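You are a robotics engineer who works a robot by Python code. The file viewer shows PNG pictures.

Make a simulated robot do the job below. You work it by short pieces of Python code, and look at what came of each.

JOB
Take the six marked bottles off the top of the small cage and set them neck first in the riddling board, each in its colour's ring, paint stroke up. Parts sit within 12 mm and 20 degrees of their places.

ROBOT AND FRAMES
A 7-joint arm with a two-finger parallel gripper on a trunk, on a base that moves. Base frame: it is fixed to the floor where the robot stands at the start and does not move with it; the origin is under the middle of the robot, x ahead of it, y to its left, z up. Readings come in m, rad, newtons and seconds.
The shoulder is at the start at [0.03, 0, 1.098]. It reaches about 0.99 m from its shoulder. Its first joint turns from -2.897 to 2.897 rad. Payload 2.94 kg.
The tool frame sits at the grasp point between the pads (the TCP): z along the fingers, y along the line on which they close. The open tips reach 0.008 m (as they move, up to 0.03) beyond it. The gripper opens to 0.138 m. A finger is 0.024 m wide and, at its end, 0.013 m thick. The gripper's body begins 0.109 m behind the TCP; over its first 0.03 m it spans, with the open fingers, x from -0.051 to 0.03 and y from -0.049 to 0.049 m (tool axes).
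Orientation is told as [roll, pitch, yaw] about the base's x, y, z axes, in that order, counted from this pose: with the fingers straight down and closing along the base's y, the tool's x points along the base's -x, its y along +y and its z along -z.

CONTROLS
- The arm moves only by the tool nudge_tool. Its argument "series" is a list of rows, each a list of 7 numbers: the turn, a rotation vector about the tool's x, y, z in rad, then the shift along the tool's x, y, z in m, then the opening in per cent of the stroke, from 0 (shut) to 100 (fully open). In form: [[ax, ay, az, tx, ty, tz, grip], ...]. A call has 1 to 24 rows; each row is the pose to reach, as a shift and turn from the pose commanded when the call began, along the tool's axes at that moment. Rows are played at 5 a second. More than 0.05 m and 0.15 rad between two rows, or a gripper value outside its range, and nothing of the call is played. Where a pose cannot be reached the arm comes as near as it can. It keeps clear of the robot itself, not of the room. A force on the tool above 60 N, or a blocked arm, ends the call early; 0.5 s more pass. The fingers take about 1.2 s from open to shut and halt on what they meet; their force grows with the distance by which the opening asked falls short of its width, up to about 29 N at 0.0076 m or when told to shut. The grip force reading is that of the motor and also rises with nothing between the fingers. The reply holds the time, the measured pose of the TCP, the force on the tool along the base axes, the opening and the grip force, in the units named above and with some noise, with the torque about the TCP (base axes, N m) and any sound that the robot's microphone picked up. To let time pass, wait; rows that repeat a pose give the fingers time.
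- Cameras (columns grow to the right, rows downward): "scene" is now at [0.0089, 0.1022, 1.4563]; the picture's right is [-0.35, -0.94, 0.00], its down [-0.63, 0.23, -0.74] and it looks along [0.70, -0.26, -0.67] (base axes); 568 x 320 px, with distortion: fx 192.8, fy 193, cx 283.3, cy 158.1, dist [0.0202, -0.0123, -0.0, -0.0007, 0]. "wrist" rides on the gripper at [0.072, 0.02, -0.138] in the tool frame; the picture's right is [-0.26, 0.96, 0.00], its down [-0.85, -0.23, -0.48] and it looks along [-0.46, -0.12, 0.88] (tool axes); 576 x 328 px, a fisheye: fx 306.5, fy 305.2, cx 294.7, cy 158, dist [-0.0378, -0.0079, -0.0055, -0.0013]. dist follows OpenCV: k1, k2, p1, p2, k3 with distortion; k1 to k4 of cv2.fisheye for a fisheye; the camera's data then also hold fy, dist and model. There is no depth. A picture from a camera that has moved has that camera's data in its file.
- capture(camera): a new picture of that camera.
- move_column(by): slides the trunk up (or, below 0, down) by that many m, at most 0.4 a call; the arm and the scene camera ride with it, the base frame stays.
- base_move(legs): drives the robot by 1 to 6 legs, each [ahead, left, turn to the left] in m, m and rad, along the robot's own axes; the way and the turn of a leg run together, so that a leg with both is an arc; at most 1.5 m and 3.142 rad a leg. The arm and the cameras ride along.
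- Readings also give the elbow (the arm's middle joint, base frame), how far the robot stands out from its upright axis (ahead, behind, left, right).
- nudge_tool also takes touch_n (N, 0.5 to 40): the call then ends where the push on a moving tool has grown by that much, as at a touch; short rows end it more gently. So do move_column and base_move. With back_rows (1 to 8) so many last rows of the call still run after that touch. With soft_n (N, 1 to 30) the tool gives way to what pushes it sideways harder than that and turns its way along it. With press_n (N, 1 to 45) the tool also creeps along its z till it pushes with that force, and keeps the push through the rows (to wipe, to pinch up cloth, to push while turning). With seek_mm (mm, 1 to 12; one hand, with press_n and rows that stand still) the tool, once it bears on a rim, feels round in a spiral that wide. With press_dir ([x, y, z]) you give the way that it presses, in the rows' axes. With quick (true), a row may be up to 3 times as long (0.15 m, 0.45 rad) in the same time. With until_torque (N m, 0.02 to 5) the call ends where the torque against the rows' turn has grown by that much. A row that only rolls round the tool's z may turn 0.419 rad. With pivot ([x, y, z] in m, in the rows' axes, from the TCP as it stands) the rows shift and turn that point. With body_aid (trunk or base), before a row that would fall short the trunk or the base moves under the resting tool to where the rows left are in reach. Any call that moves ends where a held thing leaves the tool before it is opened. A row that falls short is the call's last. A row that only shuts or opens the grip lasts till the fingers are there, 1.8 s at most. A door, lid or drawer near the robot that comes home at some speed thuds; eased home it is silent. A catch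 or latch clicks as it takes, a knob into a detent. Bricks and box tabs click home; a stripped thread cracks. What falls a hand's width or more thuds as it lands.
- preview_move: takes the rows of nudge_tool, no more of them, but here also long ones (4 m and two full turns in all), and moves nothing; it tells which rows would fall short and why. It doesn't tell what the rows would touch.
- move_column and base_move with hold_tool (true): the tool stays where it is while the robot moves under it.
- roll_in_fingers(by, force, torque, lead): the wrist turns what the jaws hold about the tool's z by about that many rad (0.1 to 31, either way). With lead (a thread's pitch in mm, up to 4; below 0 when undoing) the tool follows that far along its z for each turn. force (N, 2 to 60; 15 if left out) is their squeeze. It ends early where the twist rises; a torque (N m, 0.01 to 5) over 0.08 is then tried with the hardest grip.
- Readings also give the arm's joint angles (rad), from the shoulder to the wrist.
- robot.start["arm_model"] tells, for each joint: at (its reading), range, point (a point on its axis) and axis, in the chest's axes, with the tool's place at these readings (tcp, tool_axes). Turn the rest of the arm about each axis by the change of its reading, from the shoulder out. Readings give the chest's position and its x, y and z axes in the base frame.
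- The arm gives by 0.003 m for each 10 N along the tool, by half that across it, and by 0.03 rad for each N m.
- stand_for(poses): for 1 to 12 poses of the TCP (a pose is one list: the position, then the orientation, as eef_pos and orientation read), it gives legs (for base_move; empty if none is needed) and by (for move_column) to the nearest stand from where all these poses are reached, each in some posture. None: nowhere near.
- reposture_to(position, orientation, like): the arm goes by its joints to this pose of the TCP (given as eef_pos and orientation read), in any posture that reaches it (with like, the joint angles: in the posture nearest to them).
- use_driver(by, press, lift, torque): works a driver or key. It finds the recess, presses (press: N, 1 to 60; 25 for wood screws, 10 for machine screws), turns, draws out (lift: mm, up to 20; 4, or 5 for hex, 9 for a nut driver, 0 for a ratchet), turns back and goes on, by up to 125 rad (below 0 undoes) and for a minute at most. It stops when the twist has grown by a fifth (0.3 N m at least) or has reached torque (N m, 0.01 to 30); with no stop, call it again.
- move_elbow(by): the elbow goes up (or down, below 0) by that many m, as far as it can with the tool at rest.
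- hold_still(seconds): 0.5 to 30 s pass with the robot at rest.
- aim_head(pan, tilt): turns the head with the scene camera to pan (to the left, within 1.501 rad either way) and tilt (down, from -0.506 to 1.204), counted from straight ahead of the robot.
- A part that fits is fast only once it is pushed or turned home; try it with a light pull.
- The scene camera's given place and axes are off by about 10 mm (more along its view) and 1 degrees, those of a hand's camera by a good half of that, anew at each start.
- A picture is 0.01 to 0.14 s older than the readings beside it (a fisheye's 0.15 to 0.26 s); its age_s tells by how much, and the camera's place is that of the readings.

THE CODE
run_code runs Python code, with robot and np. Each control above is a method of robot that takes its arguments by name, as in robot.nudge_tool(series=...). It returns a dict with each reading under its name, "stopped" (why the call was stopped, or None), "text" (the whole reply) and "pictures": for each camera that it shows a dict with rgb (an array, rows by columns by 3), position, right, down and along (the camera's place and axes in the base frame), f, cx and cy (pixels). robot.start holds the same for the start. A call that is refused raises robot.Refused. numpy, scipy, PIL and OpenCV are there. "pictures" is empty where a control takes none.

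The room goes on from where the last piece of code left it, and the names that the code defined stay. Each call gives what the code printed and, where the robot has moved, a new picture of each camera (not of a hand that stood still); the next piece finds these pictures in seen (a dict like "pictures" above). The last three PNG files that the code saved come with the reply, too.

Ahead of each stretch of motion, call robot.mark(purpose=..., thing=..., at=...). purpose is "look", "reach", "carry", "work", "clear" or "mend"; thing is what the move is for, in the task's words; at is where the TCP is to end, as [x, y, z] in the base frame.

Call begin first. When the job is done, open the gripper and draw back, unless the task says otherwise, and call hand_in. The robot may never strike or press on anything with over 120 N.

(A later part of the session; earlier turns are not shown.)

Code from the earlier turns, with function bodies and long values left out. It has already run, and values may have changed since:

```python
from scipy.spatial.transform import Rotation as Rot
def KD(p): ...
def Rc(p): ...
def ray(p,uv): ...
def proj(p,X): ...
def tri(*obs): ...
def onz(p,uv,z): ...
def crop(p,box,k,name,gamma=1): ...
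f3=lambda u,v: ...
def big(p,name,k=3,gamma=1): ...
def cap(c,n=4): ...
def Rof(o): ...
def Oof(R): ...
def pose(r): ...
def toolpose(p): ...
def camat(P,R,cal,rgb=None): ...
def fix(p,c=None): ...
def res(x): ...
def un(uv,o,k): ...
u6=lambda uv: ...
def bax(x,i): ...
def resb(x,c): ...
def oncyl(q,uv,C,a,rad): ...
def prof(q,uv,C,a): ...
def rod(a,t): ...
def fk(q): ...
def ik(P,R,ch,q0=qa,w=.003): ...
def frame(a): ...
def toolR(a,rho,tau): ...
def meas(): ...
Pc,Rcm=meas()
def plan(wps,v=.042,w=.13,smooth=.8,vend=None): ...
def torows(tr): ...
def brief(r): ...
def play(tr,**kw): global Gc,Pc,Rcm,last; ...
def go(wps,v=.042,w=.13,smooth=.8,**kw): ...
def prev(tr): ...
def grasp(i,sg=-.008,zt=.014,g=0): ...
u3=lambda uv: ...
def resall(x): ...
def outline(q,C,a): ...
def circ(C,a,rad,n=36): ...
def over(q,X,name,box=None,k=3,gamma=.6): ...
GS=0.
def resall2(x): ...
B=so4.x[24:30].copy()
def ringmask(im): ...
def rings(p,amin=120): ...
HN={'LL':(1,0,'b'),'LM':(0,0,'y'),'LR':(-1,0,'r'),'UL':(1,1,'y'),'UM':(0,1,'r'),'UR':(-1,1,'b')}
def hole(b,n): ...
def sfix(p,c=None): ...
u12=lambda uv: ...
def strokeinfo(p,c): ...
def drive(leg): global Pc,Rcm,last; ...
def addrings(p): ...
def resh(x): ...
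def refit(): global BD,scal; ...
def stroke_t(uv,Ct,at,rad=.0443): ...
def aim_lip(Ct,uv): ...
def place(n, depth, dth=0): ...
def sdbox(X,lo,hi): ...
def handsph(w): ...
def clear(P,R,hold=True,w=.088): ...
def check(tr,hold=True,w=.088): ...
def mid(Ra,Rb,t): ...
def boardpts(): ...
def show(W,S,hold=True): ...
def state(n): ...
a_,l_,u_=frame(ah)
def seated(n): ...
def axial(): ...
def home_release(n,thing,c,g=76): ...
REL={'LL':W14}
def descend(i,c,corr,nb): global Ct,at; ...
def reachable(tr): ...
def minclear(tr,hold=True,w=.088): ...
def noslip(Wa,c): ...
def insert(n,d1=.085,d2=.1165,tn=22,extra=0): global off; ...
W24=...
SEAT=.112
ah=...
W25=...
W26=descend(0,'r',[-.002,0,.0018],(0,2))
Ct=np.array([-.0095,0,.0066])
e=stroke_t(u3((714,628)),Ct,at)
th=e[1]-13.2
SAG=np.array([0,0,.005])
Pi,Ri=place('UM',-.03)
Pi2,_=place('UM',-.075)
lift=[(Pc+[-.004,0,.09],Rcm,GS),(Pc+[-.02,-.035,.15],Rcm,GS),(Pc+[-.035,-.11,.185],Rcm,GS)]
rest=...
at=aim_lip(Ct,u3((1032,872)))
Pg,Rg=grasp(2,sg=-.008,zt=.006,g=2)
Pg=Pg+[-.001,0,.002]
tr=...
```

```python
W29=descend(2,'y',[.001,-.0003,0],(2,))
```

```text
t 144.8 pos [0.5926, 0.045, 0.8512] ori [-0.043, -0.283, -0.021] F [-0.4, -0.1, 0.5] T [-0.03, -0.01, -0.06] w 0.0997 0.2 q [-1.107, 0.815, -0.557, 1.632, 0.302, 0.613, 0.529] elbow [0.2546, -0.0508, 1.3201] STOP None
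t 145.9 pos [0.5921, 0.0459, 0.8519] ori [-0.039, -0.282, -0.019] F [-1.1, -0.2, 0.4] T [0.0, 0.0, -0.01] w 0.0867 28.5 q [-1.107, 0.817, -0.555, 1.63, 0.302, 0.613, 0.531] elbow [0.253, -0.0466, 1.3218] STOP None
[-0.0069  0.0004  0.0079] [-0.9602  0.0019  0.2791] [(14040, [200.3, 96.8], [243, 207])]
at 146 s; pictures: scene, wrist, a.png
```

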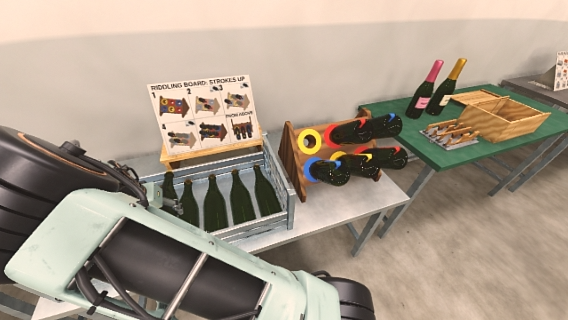

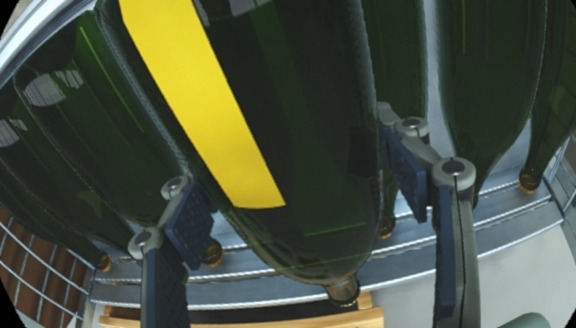

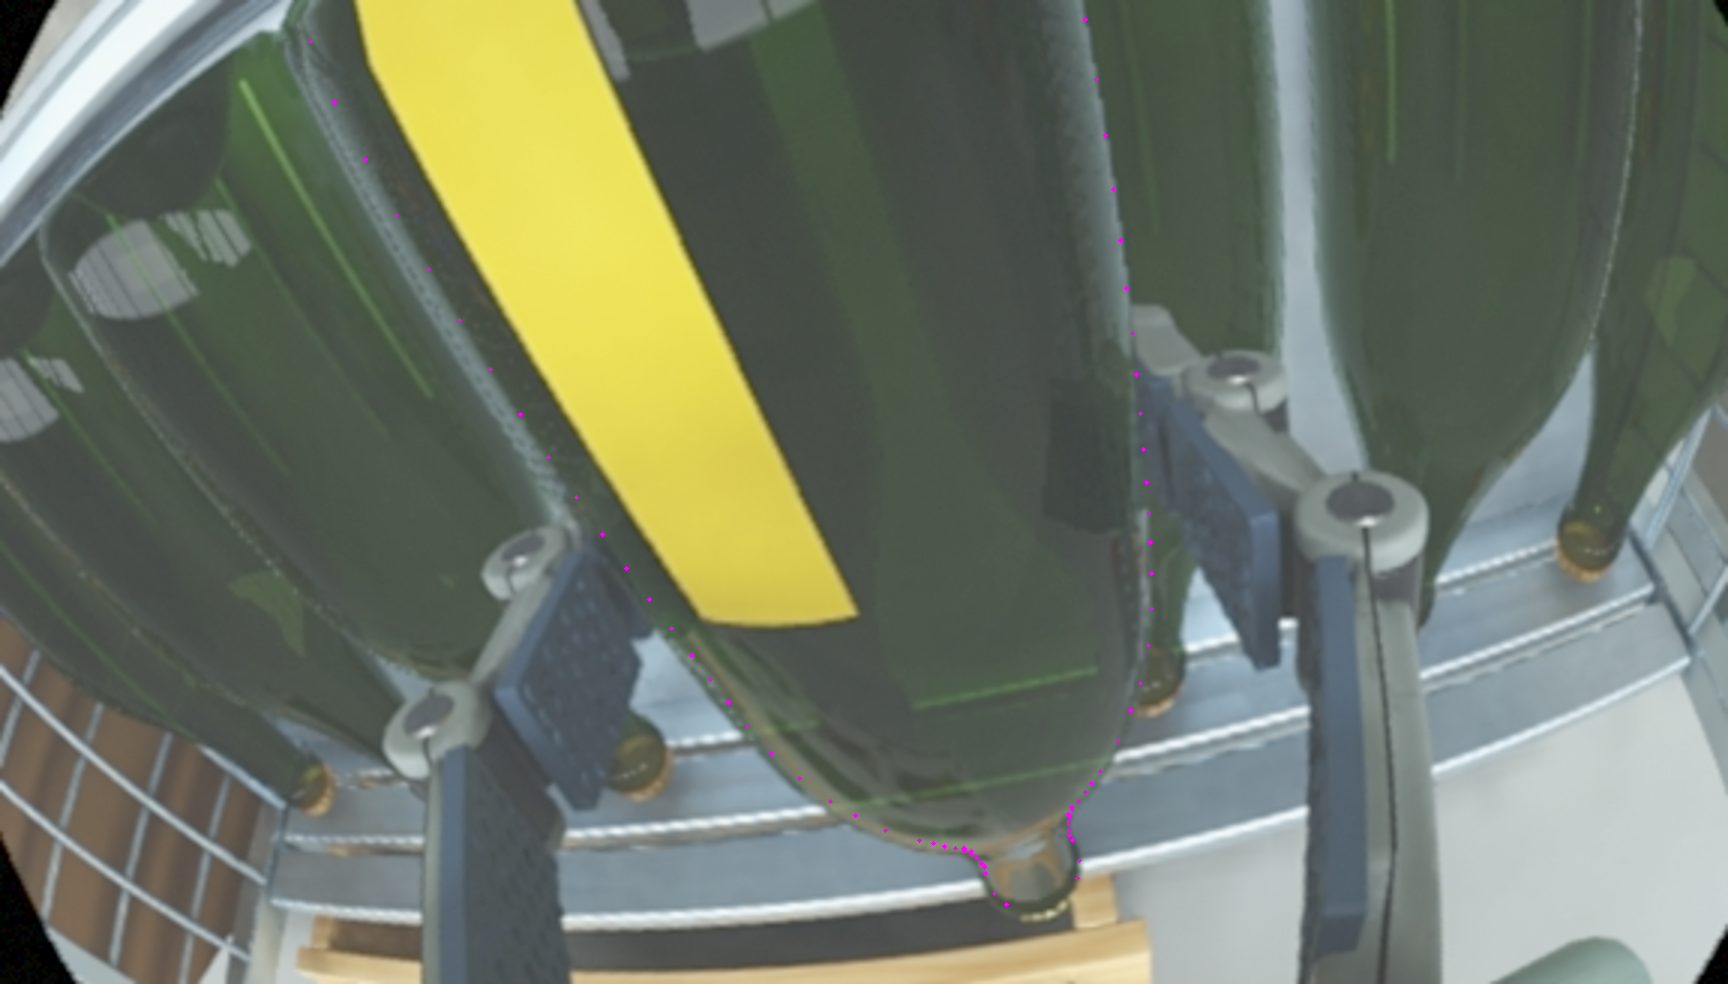

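```python
Ct=np.array([-.008,0,.0066]);at=aim_lip(Ct,u3((1032,871)));print(at)
e=[stroke_t(u3(uv),Ct,at) for uv in[(701,620),(861,616)]];print(e);th=(e[0][1]+e[1][1])/2;incage=[]
SAG=np.array([0,0,.002])
Pi,Ri=place('UL',-.03);Pi2,_=place('UL',-.075);print(Pi,Oof(Ri))
wp=[(Pc+[-.004,0,.08],Rcm,GS),(Pc+[-.025,-.04,.145],Rcm,GS),(np.array([.52,-.19,1.09]),Rcm,GS),(np.array([.47,-.38,1.135]),mid(Rcm,Ri,.4),GS),(Pi2+SAG+[0,.004,0],Ri,GS),(Pi+SAG,Ri,GS)]
tr=plan(wp,v=.041,w=.12);check(tr[3:]);check([(*place('UL',.115),GS)],False,.102);print(len(tr))
if len(tr)<=24 and minclear(tr[4:])>.012 and reachable(tr+[(*place('UL',.12),GS)]):
    robot.mark(purpose="carry",thing="yellow marked bottle",at=list(map(float,place('UL',SEAT)[0])))
    play(tr)
    W30=cap('wrist');S30=cap('scene');print(strokeinfo(W30,'y'));show(W30,S30);state('UL')
```

```text
[-0.9602  0.0013  0.2793]
[(-0.029729831136416023, -28.437742274931836), (-0.030291468006487958, -0.3857632691093099)]
[ 0.5087 -0.5472  1.0956] [-0.2118  0.4184  0.0442]
19 rows {'hLL': (0.069, 18), 'hUM': (0.03, 18), 'bboard': (0.024, 18), 'bcheek': (0.052, 15), 'bsheet': (0.059, 0), 'bLL': (0.04, 18), 'bUM': (0.039, 18)}
1 rows {'hcheek': (0.052, 0), 'hLL': (0.061, 0), 'hUM': (0.016, 0)}
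22
every row is in reach
t 151.6 pos [0.509, -0.5487, 1.0958] ori [-0.211, 0.418, 0.041] F [-0.1, 0.2, -15.1] T [0.04, -0.1, -0.02] w 0.0867 28.4 q [-0.279, 0.675, -1.056, 1.377, 0.136, 1.555, -0.815] elbow [0.3469, -0.2565, 1.3674] STOP None
[(14093, [200.7, 96.9], [242, 207])]
meas-cmd [ 0.0002  0.0002 -0.0005] [ 0.0026 -0.0002 -0.003 ]
tip [-0.0309  0.0001  0.0013] grip [-0.2289  0.0003  0.0013] contact F [-0.4655  0.1968  0.3932] T [ 0.0459 -0.0987  0.0122]
at 152 s; pictures: scene, wrist, a.png, b.png
```

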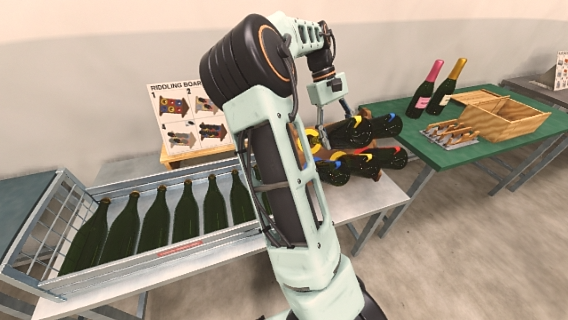

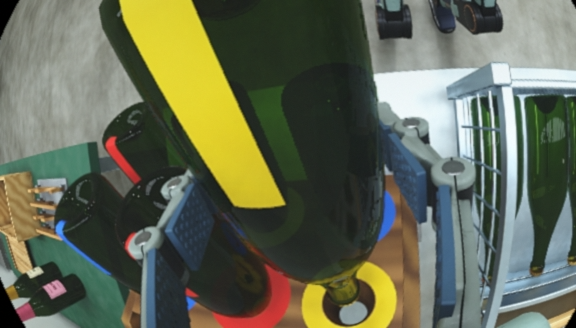

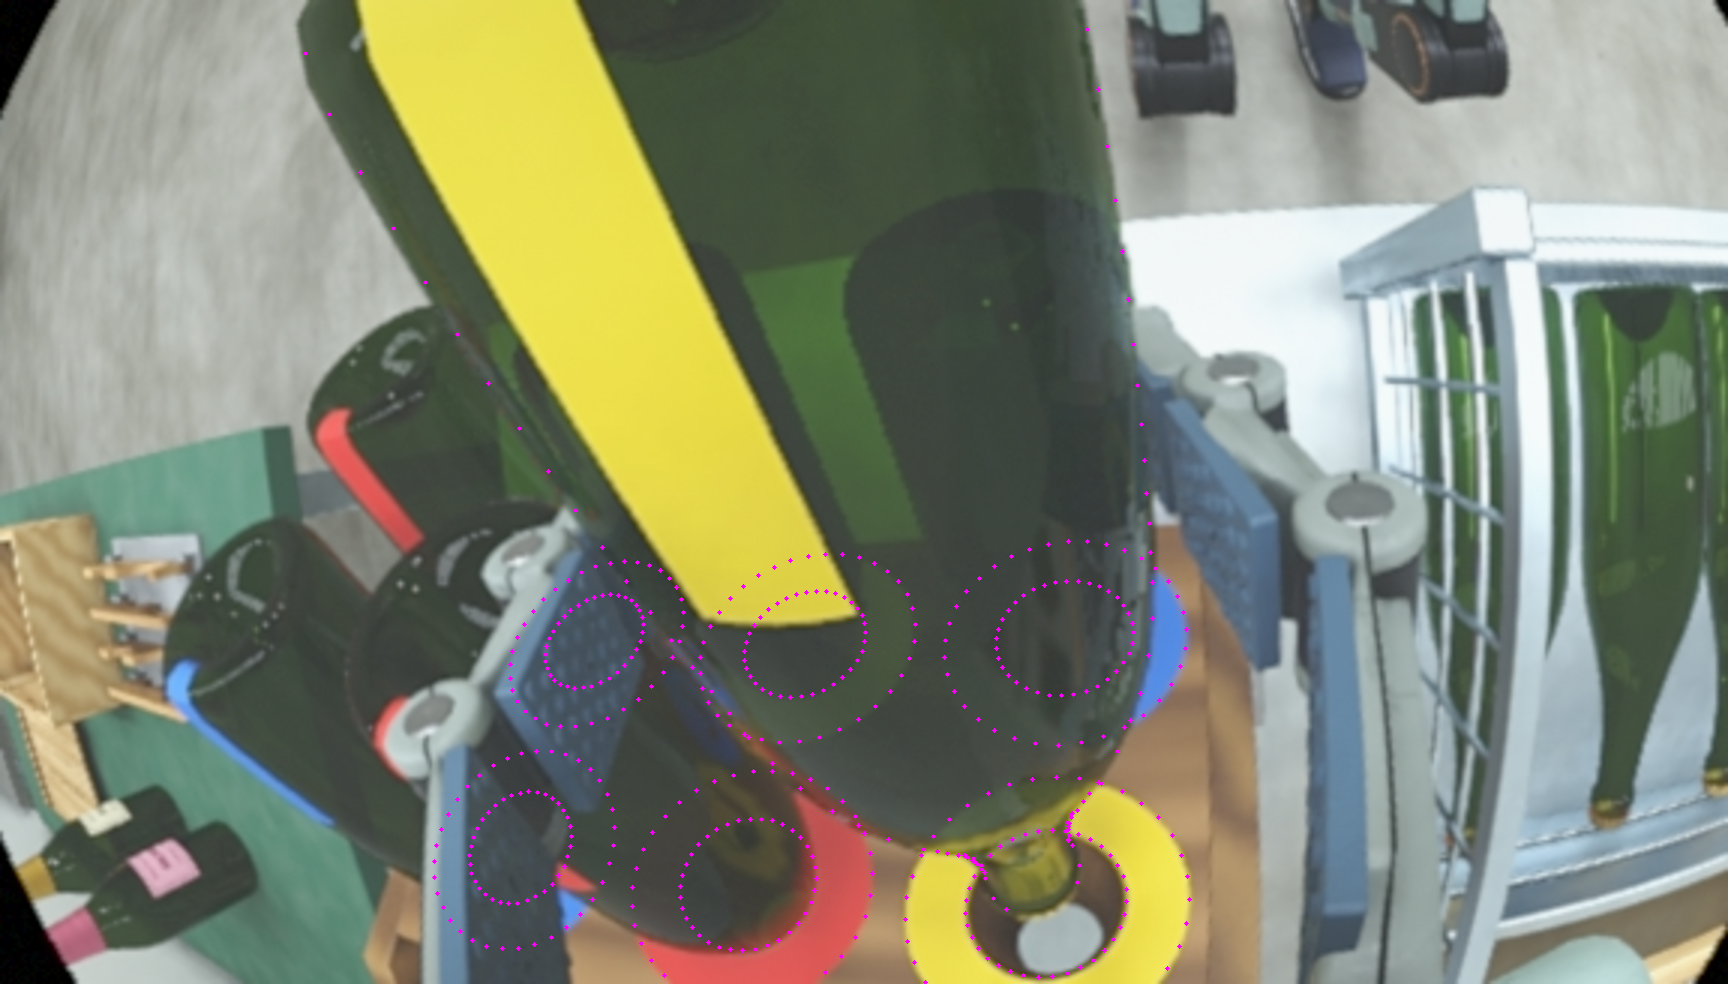

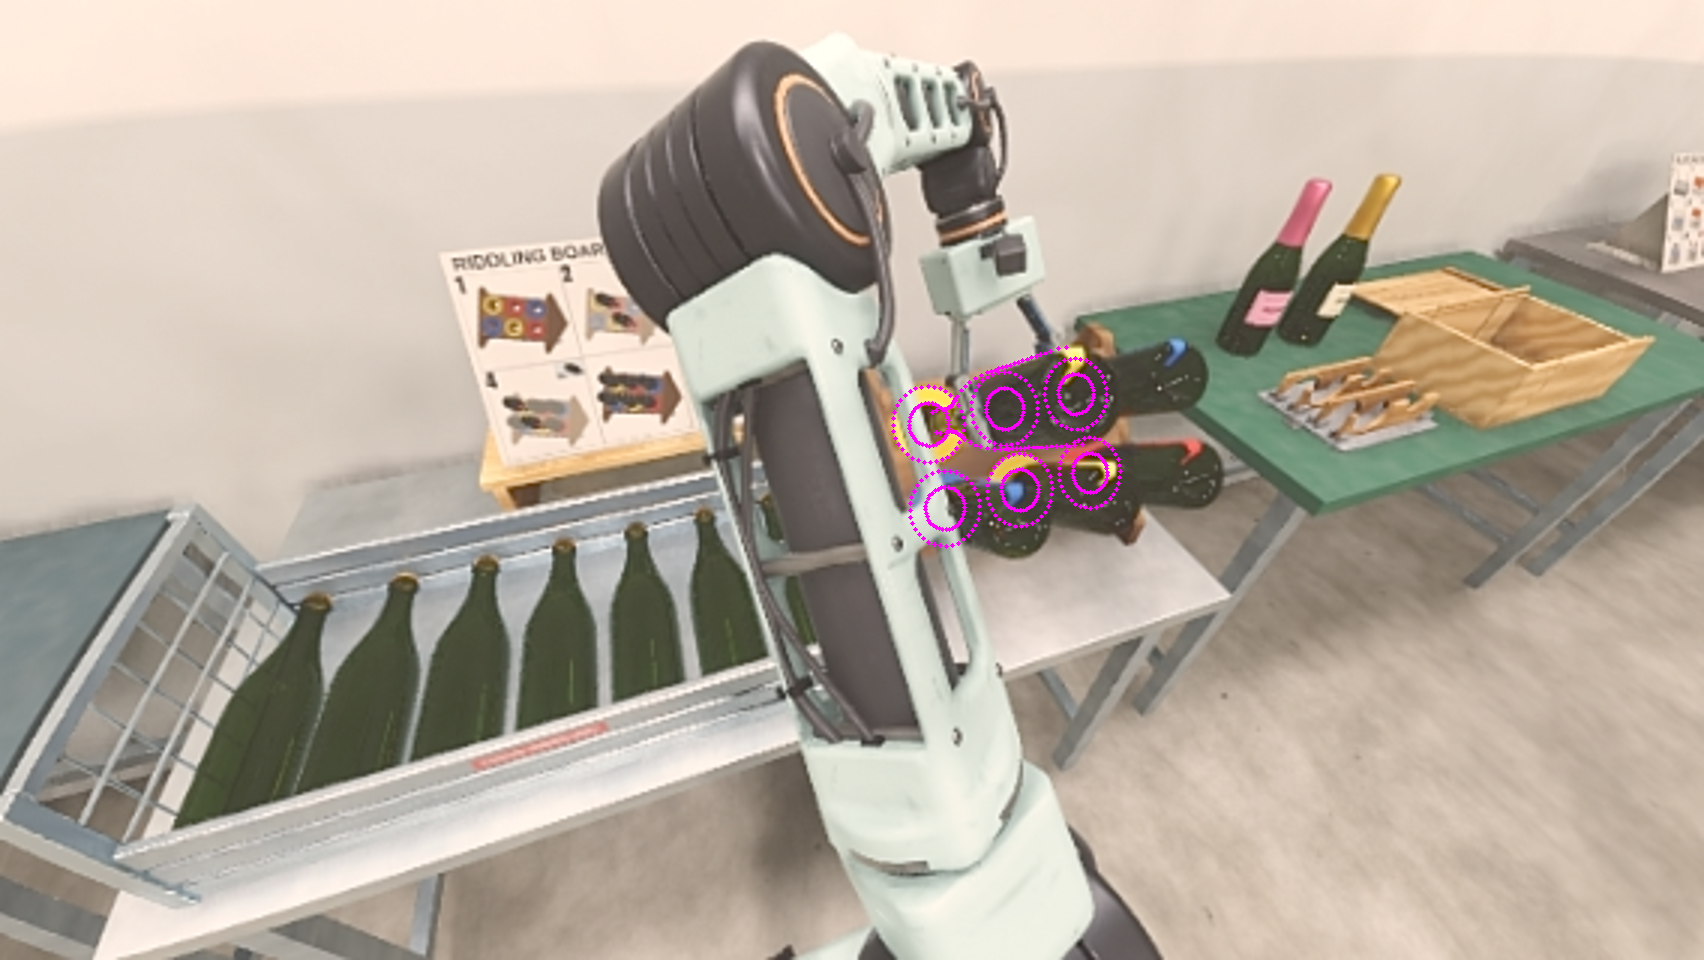

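```python
if insert('UL',d2=.120,extra=u_*.0005): home_release('UL',"yellow marked bottle",'y',74)
```

```text
every row is in reach
t 153.8 pos [0.5968, -0.5518, 1.0235] ori [-0.218, 0.422, 0.043] F [-0.2, 0.1, -15.4] T [-0.02, -0.1, 0.0] w 0.0867 28.9 q [-0.124, 0.946, -0.939, 1.077, 0.281, 1.595, -0.745] elbow [0.4176, -0.2829, 1.2864] STOP None
t 155.5 pos [0.6205, -0.5531, 1.0036] ori [-0.216, 0.426, 0.044] F [-7.7, -0.5, -6.7] T [0.17, 0.05, 0.09] w 0.0867 28.8 q [-0.066, 1.026, -0.902, 0.944, 0.309, 1.637, -0.71] elbow [0.4318, -0.2977, 1.2652] STOP None
tip [ 0.1141 -0.0002 -0.0007] grip [-0.0839 -0.0003  0.0007] contact F [-11.6618  -0.7353   2.0006] T [0.0718 0.0552 0.1769]
t 158.1 pos [0.6201, -0.5525, 1.0031] ori [-0.22, 0.419, 0.043] F [0.4, -0.6, -0.3] T [-0.04, -0.02, 0.02] w 0.1021 0.1 q [-0.072, 1.019, -0.901, 0.962, 0.307, 1.621, -0.709] elbow [0.4297, -0.2967, 1.2658] STOP None
[(14147, [199.1, 97.3], [243, 208])]
at 158 s; pictures: scene, wrist, a.png
```

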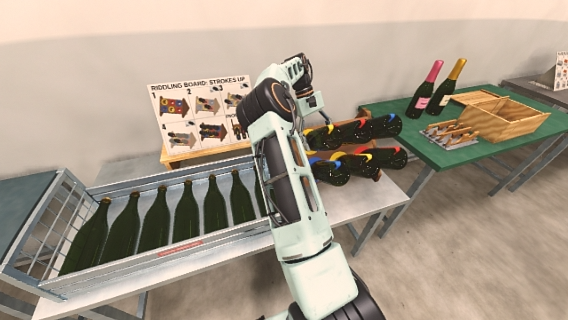

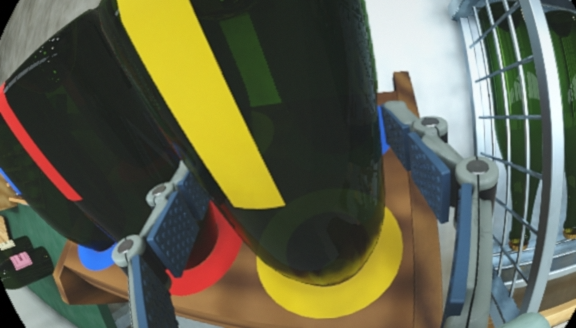

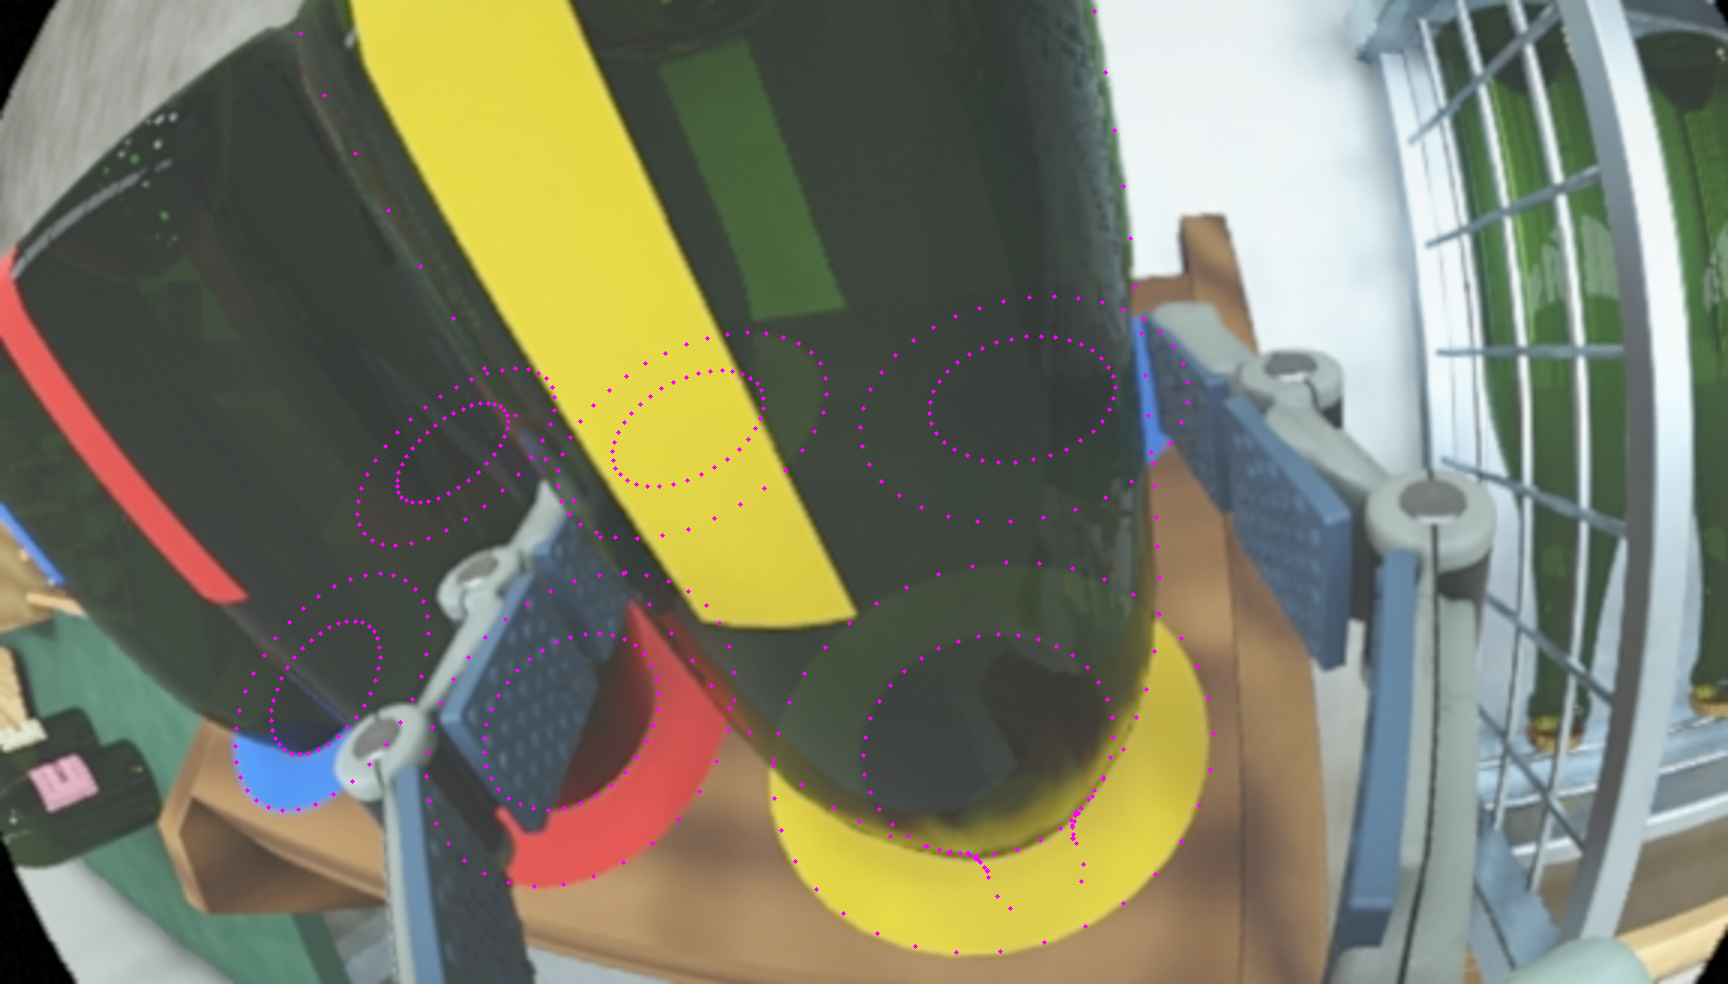

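```python
Rr=Rcm@Rot.from_rotvec([0,-.25,0]).as_matrix();Re=Rof([0,-.2,0]);Pe=np.array([.57,-.28,1.16])
tr=plan([(Pc-Rcm[:,2]*.11-ah*.03,Rr,76),(np.array([.61,-.45,1.16]),mid(Rr,Re,.45),100),(Pe,Re,100)],v=.042,w=.12);check(tr,False,.102);check(tr[4:],False,.138)
robot.mark(purpose="clear",thing="riddling board",at=list(map(float,Pe)))
if minclear(tr[2:],False,.11)>.015 and reachable(tr):
    play(tr)
    W31=cap('wrist');S31=cap('scene')
    def ideal(q):
        o=[]
        for n in HN:
            C,a=seated(n);o.append(circ(C-a*.112,a,.0435,30));o.append(C+np.outer(np.linspace(-.112,-.031,8),a)+u_*.0443)
        return np.concatenate(o)
    over(sfix(S31),ideal(0),'a.png',(275,95,425,210),10,.6);over(fix(W31),ideal(0),'b.png',gamma=.6)
```

```text
12 rows {'hcheek': (0.054, 0), 'hUM': (0.02, 0), 'hUL': (0.007, 0)}
8 rows {'hUL': (0.058, 0)}
every row is in reach
t 161.1 pos [0.5686, -0.2802, 1.1578] ori [-0.005, -0.199, 0.0] F [0.4, -0.9, 0.3] T [0.0, -0.02, 0.0] w 0.1377 0.1 q [-1.011, 0.105, -1.049, 1.698, 0.099, 1.194, -0.056] elbow [0.1646, -0.2599, 1.4528] STOP None
at 161 s; pictures: scene, wrist, a.png, b.png
```

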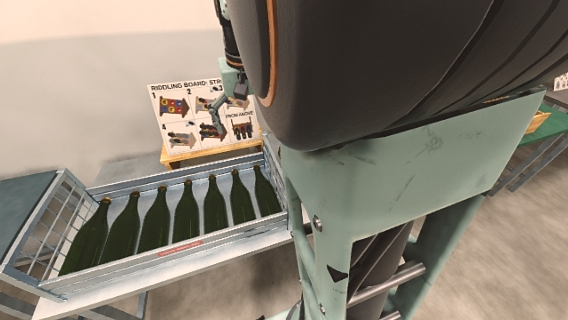

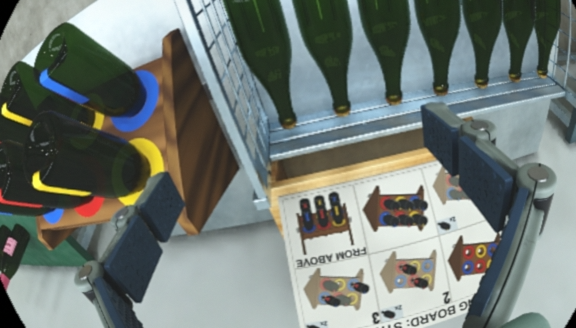

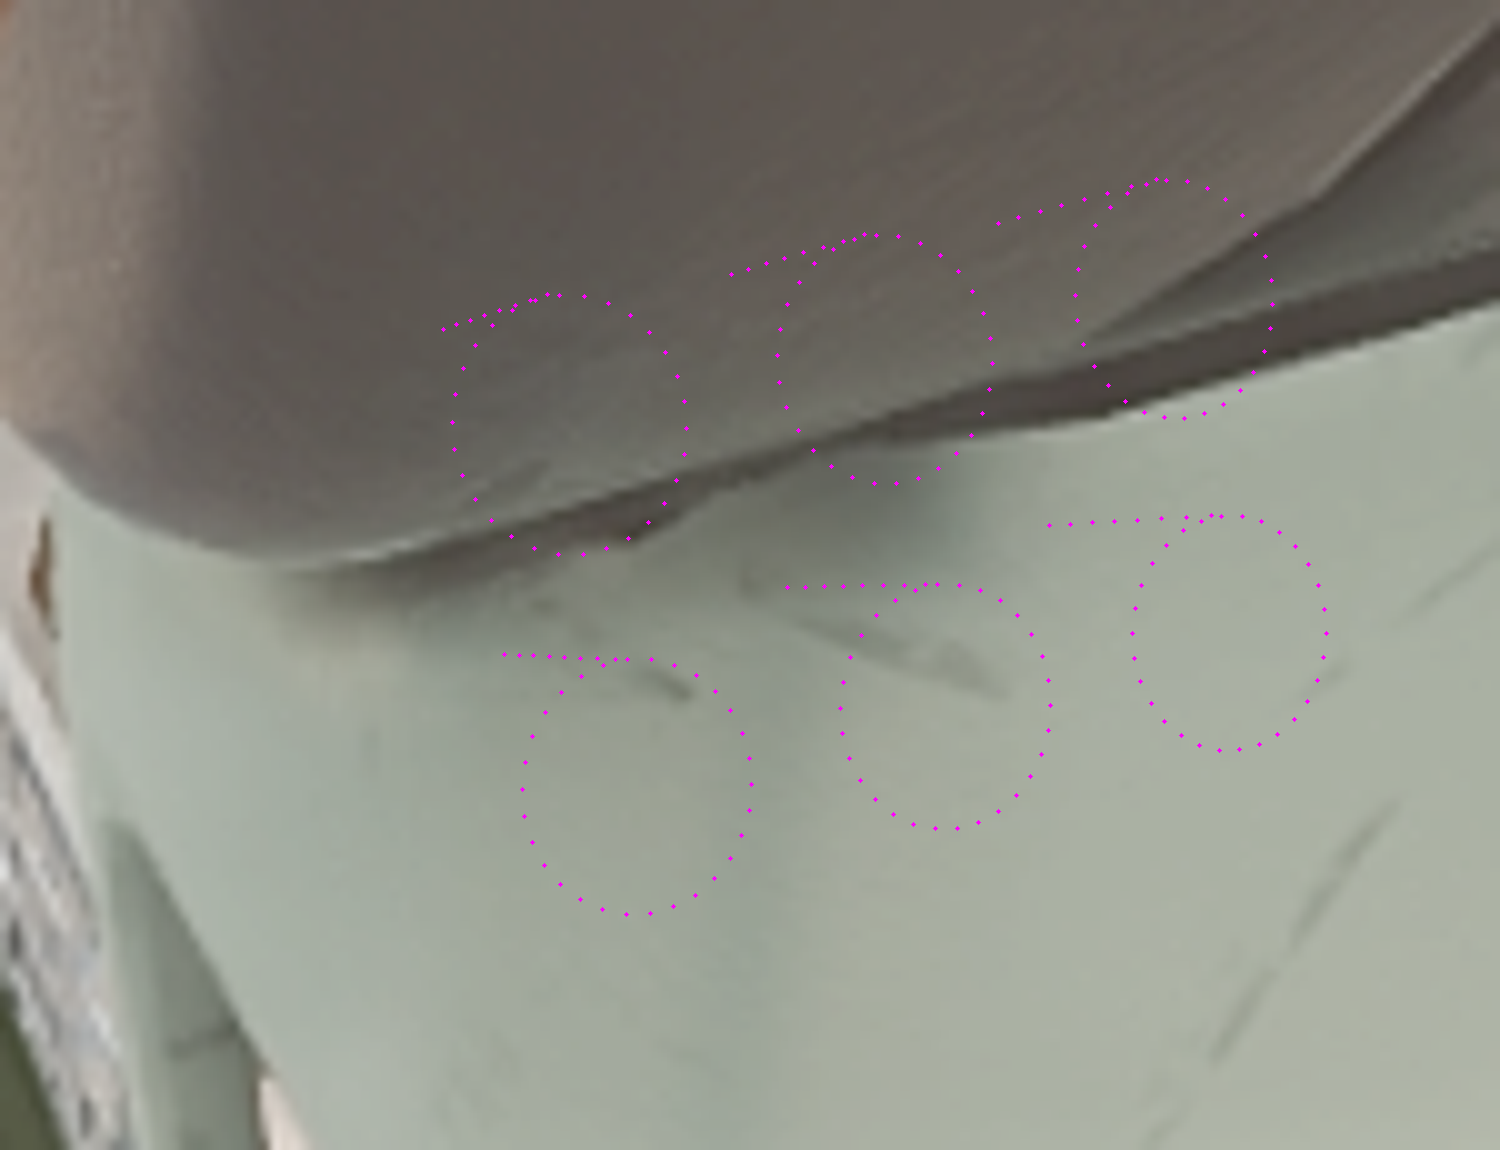

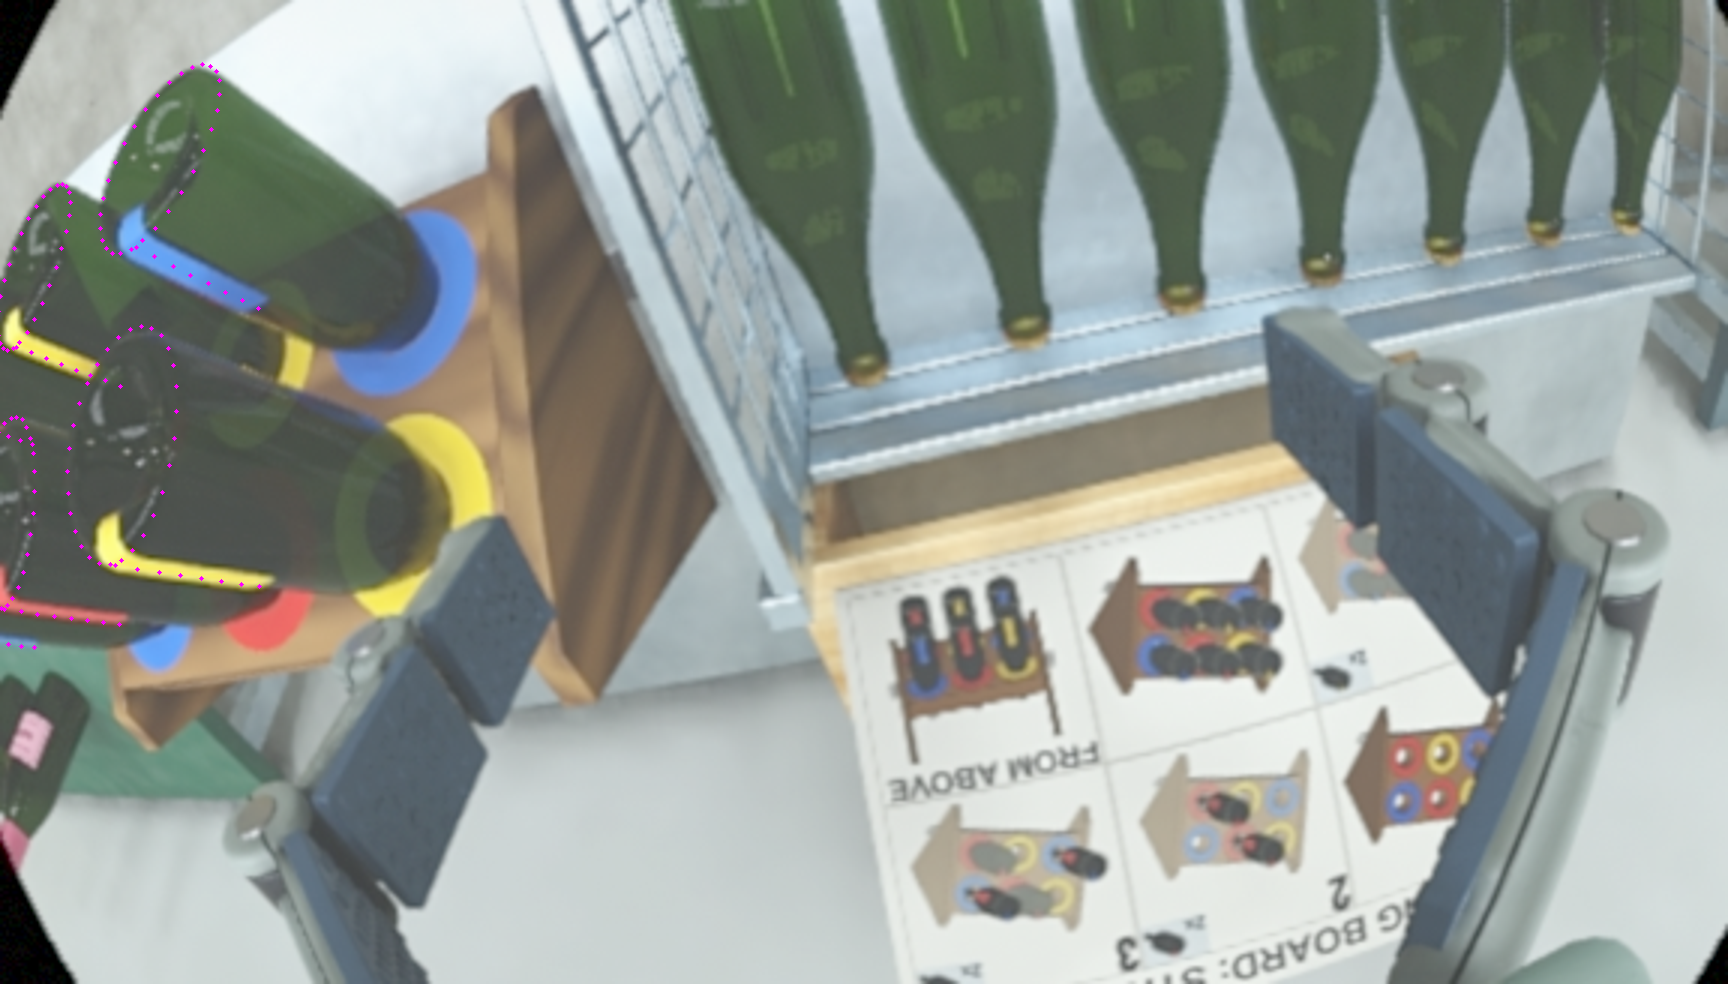

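```python
over(fix(W30),ideal(0),'a.png',(30,80,230,320),5,.6)
for n,W,pts in[('LL',REL['UM'],[(1620,232),(1707,264)]),('LM',W24,[(1508,852),(1561,892)]),('LR',REL['UR'],[(1152,160),(1231,184)]),('UL',REL['UL'],[(701,621),(859,616)]),('UM',REL['UL'],[(250,598)]),('UR',REL['UM'],[(338,422)])]:
    print(n,[tuple(map(float,oncyl(fix(W),u3(uv),*seated(n),.0443))) for uv in pts])
```

```text
LL [(-0.0286, -13.6), (-0.028, 13.3)]
LM [(-0.0265, -13.8), (-0.0271, 13.7)]
LR [(-0.0271, -15.1), (-0.0272, 12.1)]
UL [(-0.0271, -15.5), (-0.0288, 12.9)]
UM [(-0.0295, 12.7)]
UR [(-0.0266, 1.8)]
at 161 s; pictures: a.png
```

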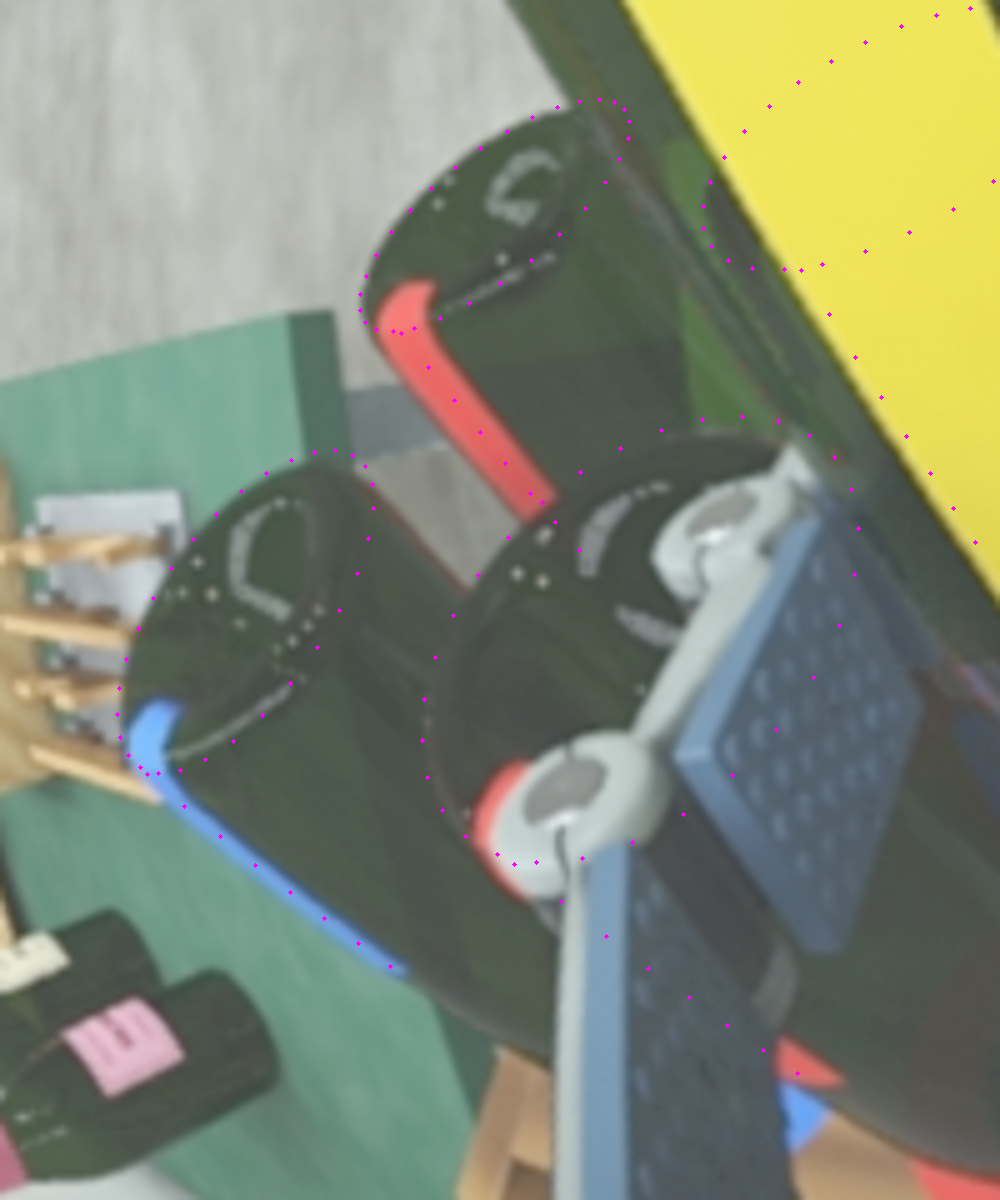

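Request:
hand_in()

```text
Handed in.
```

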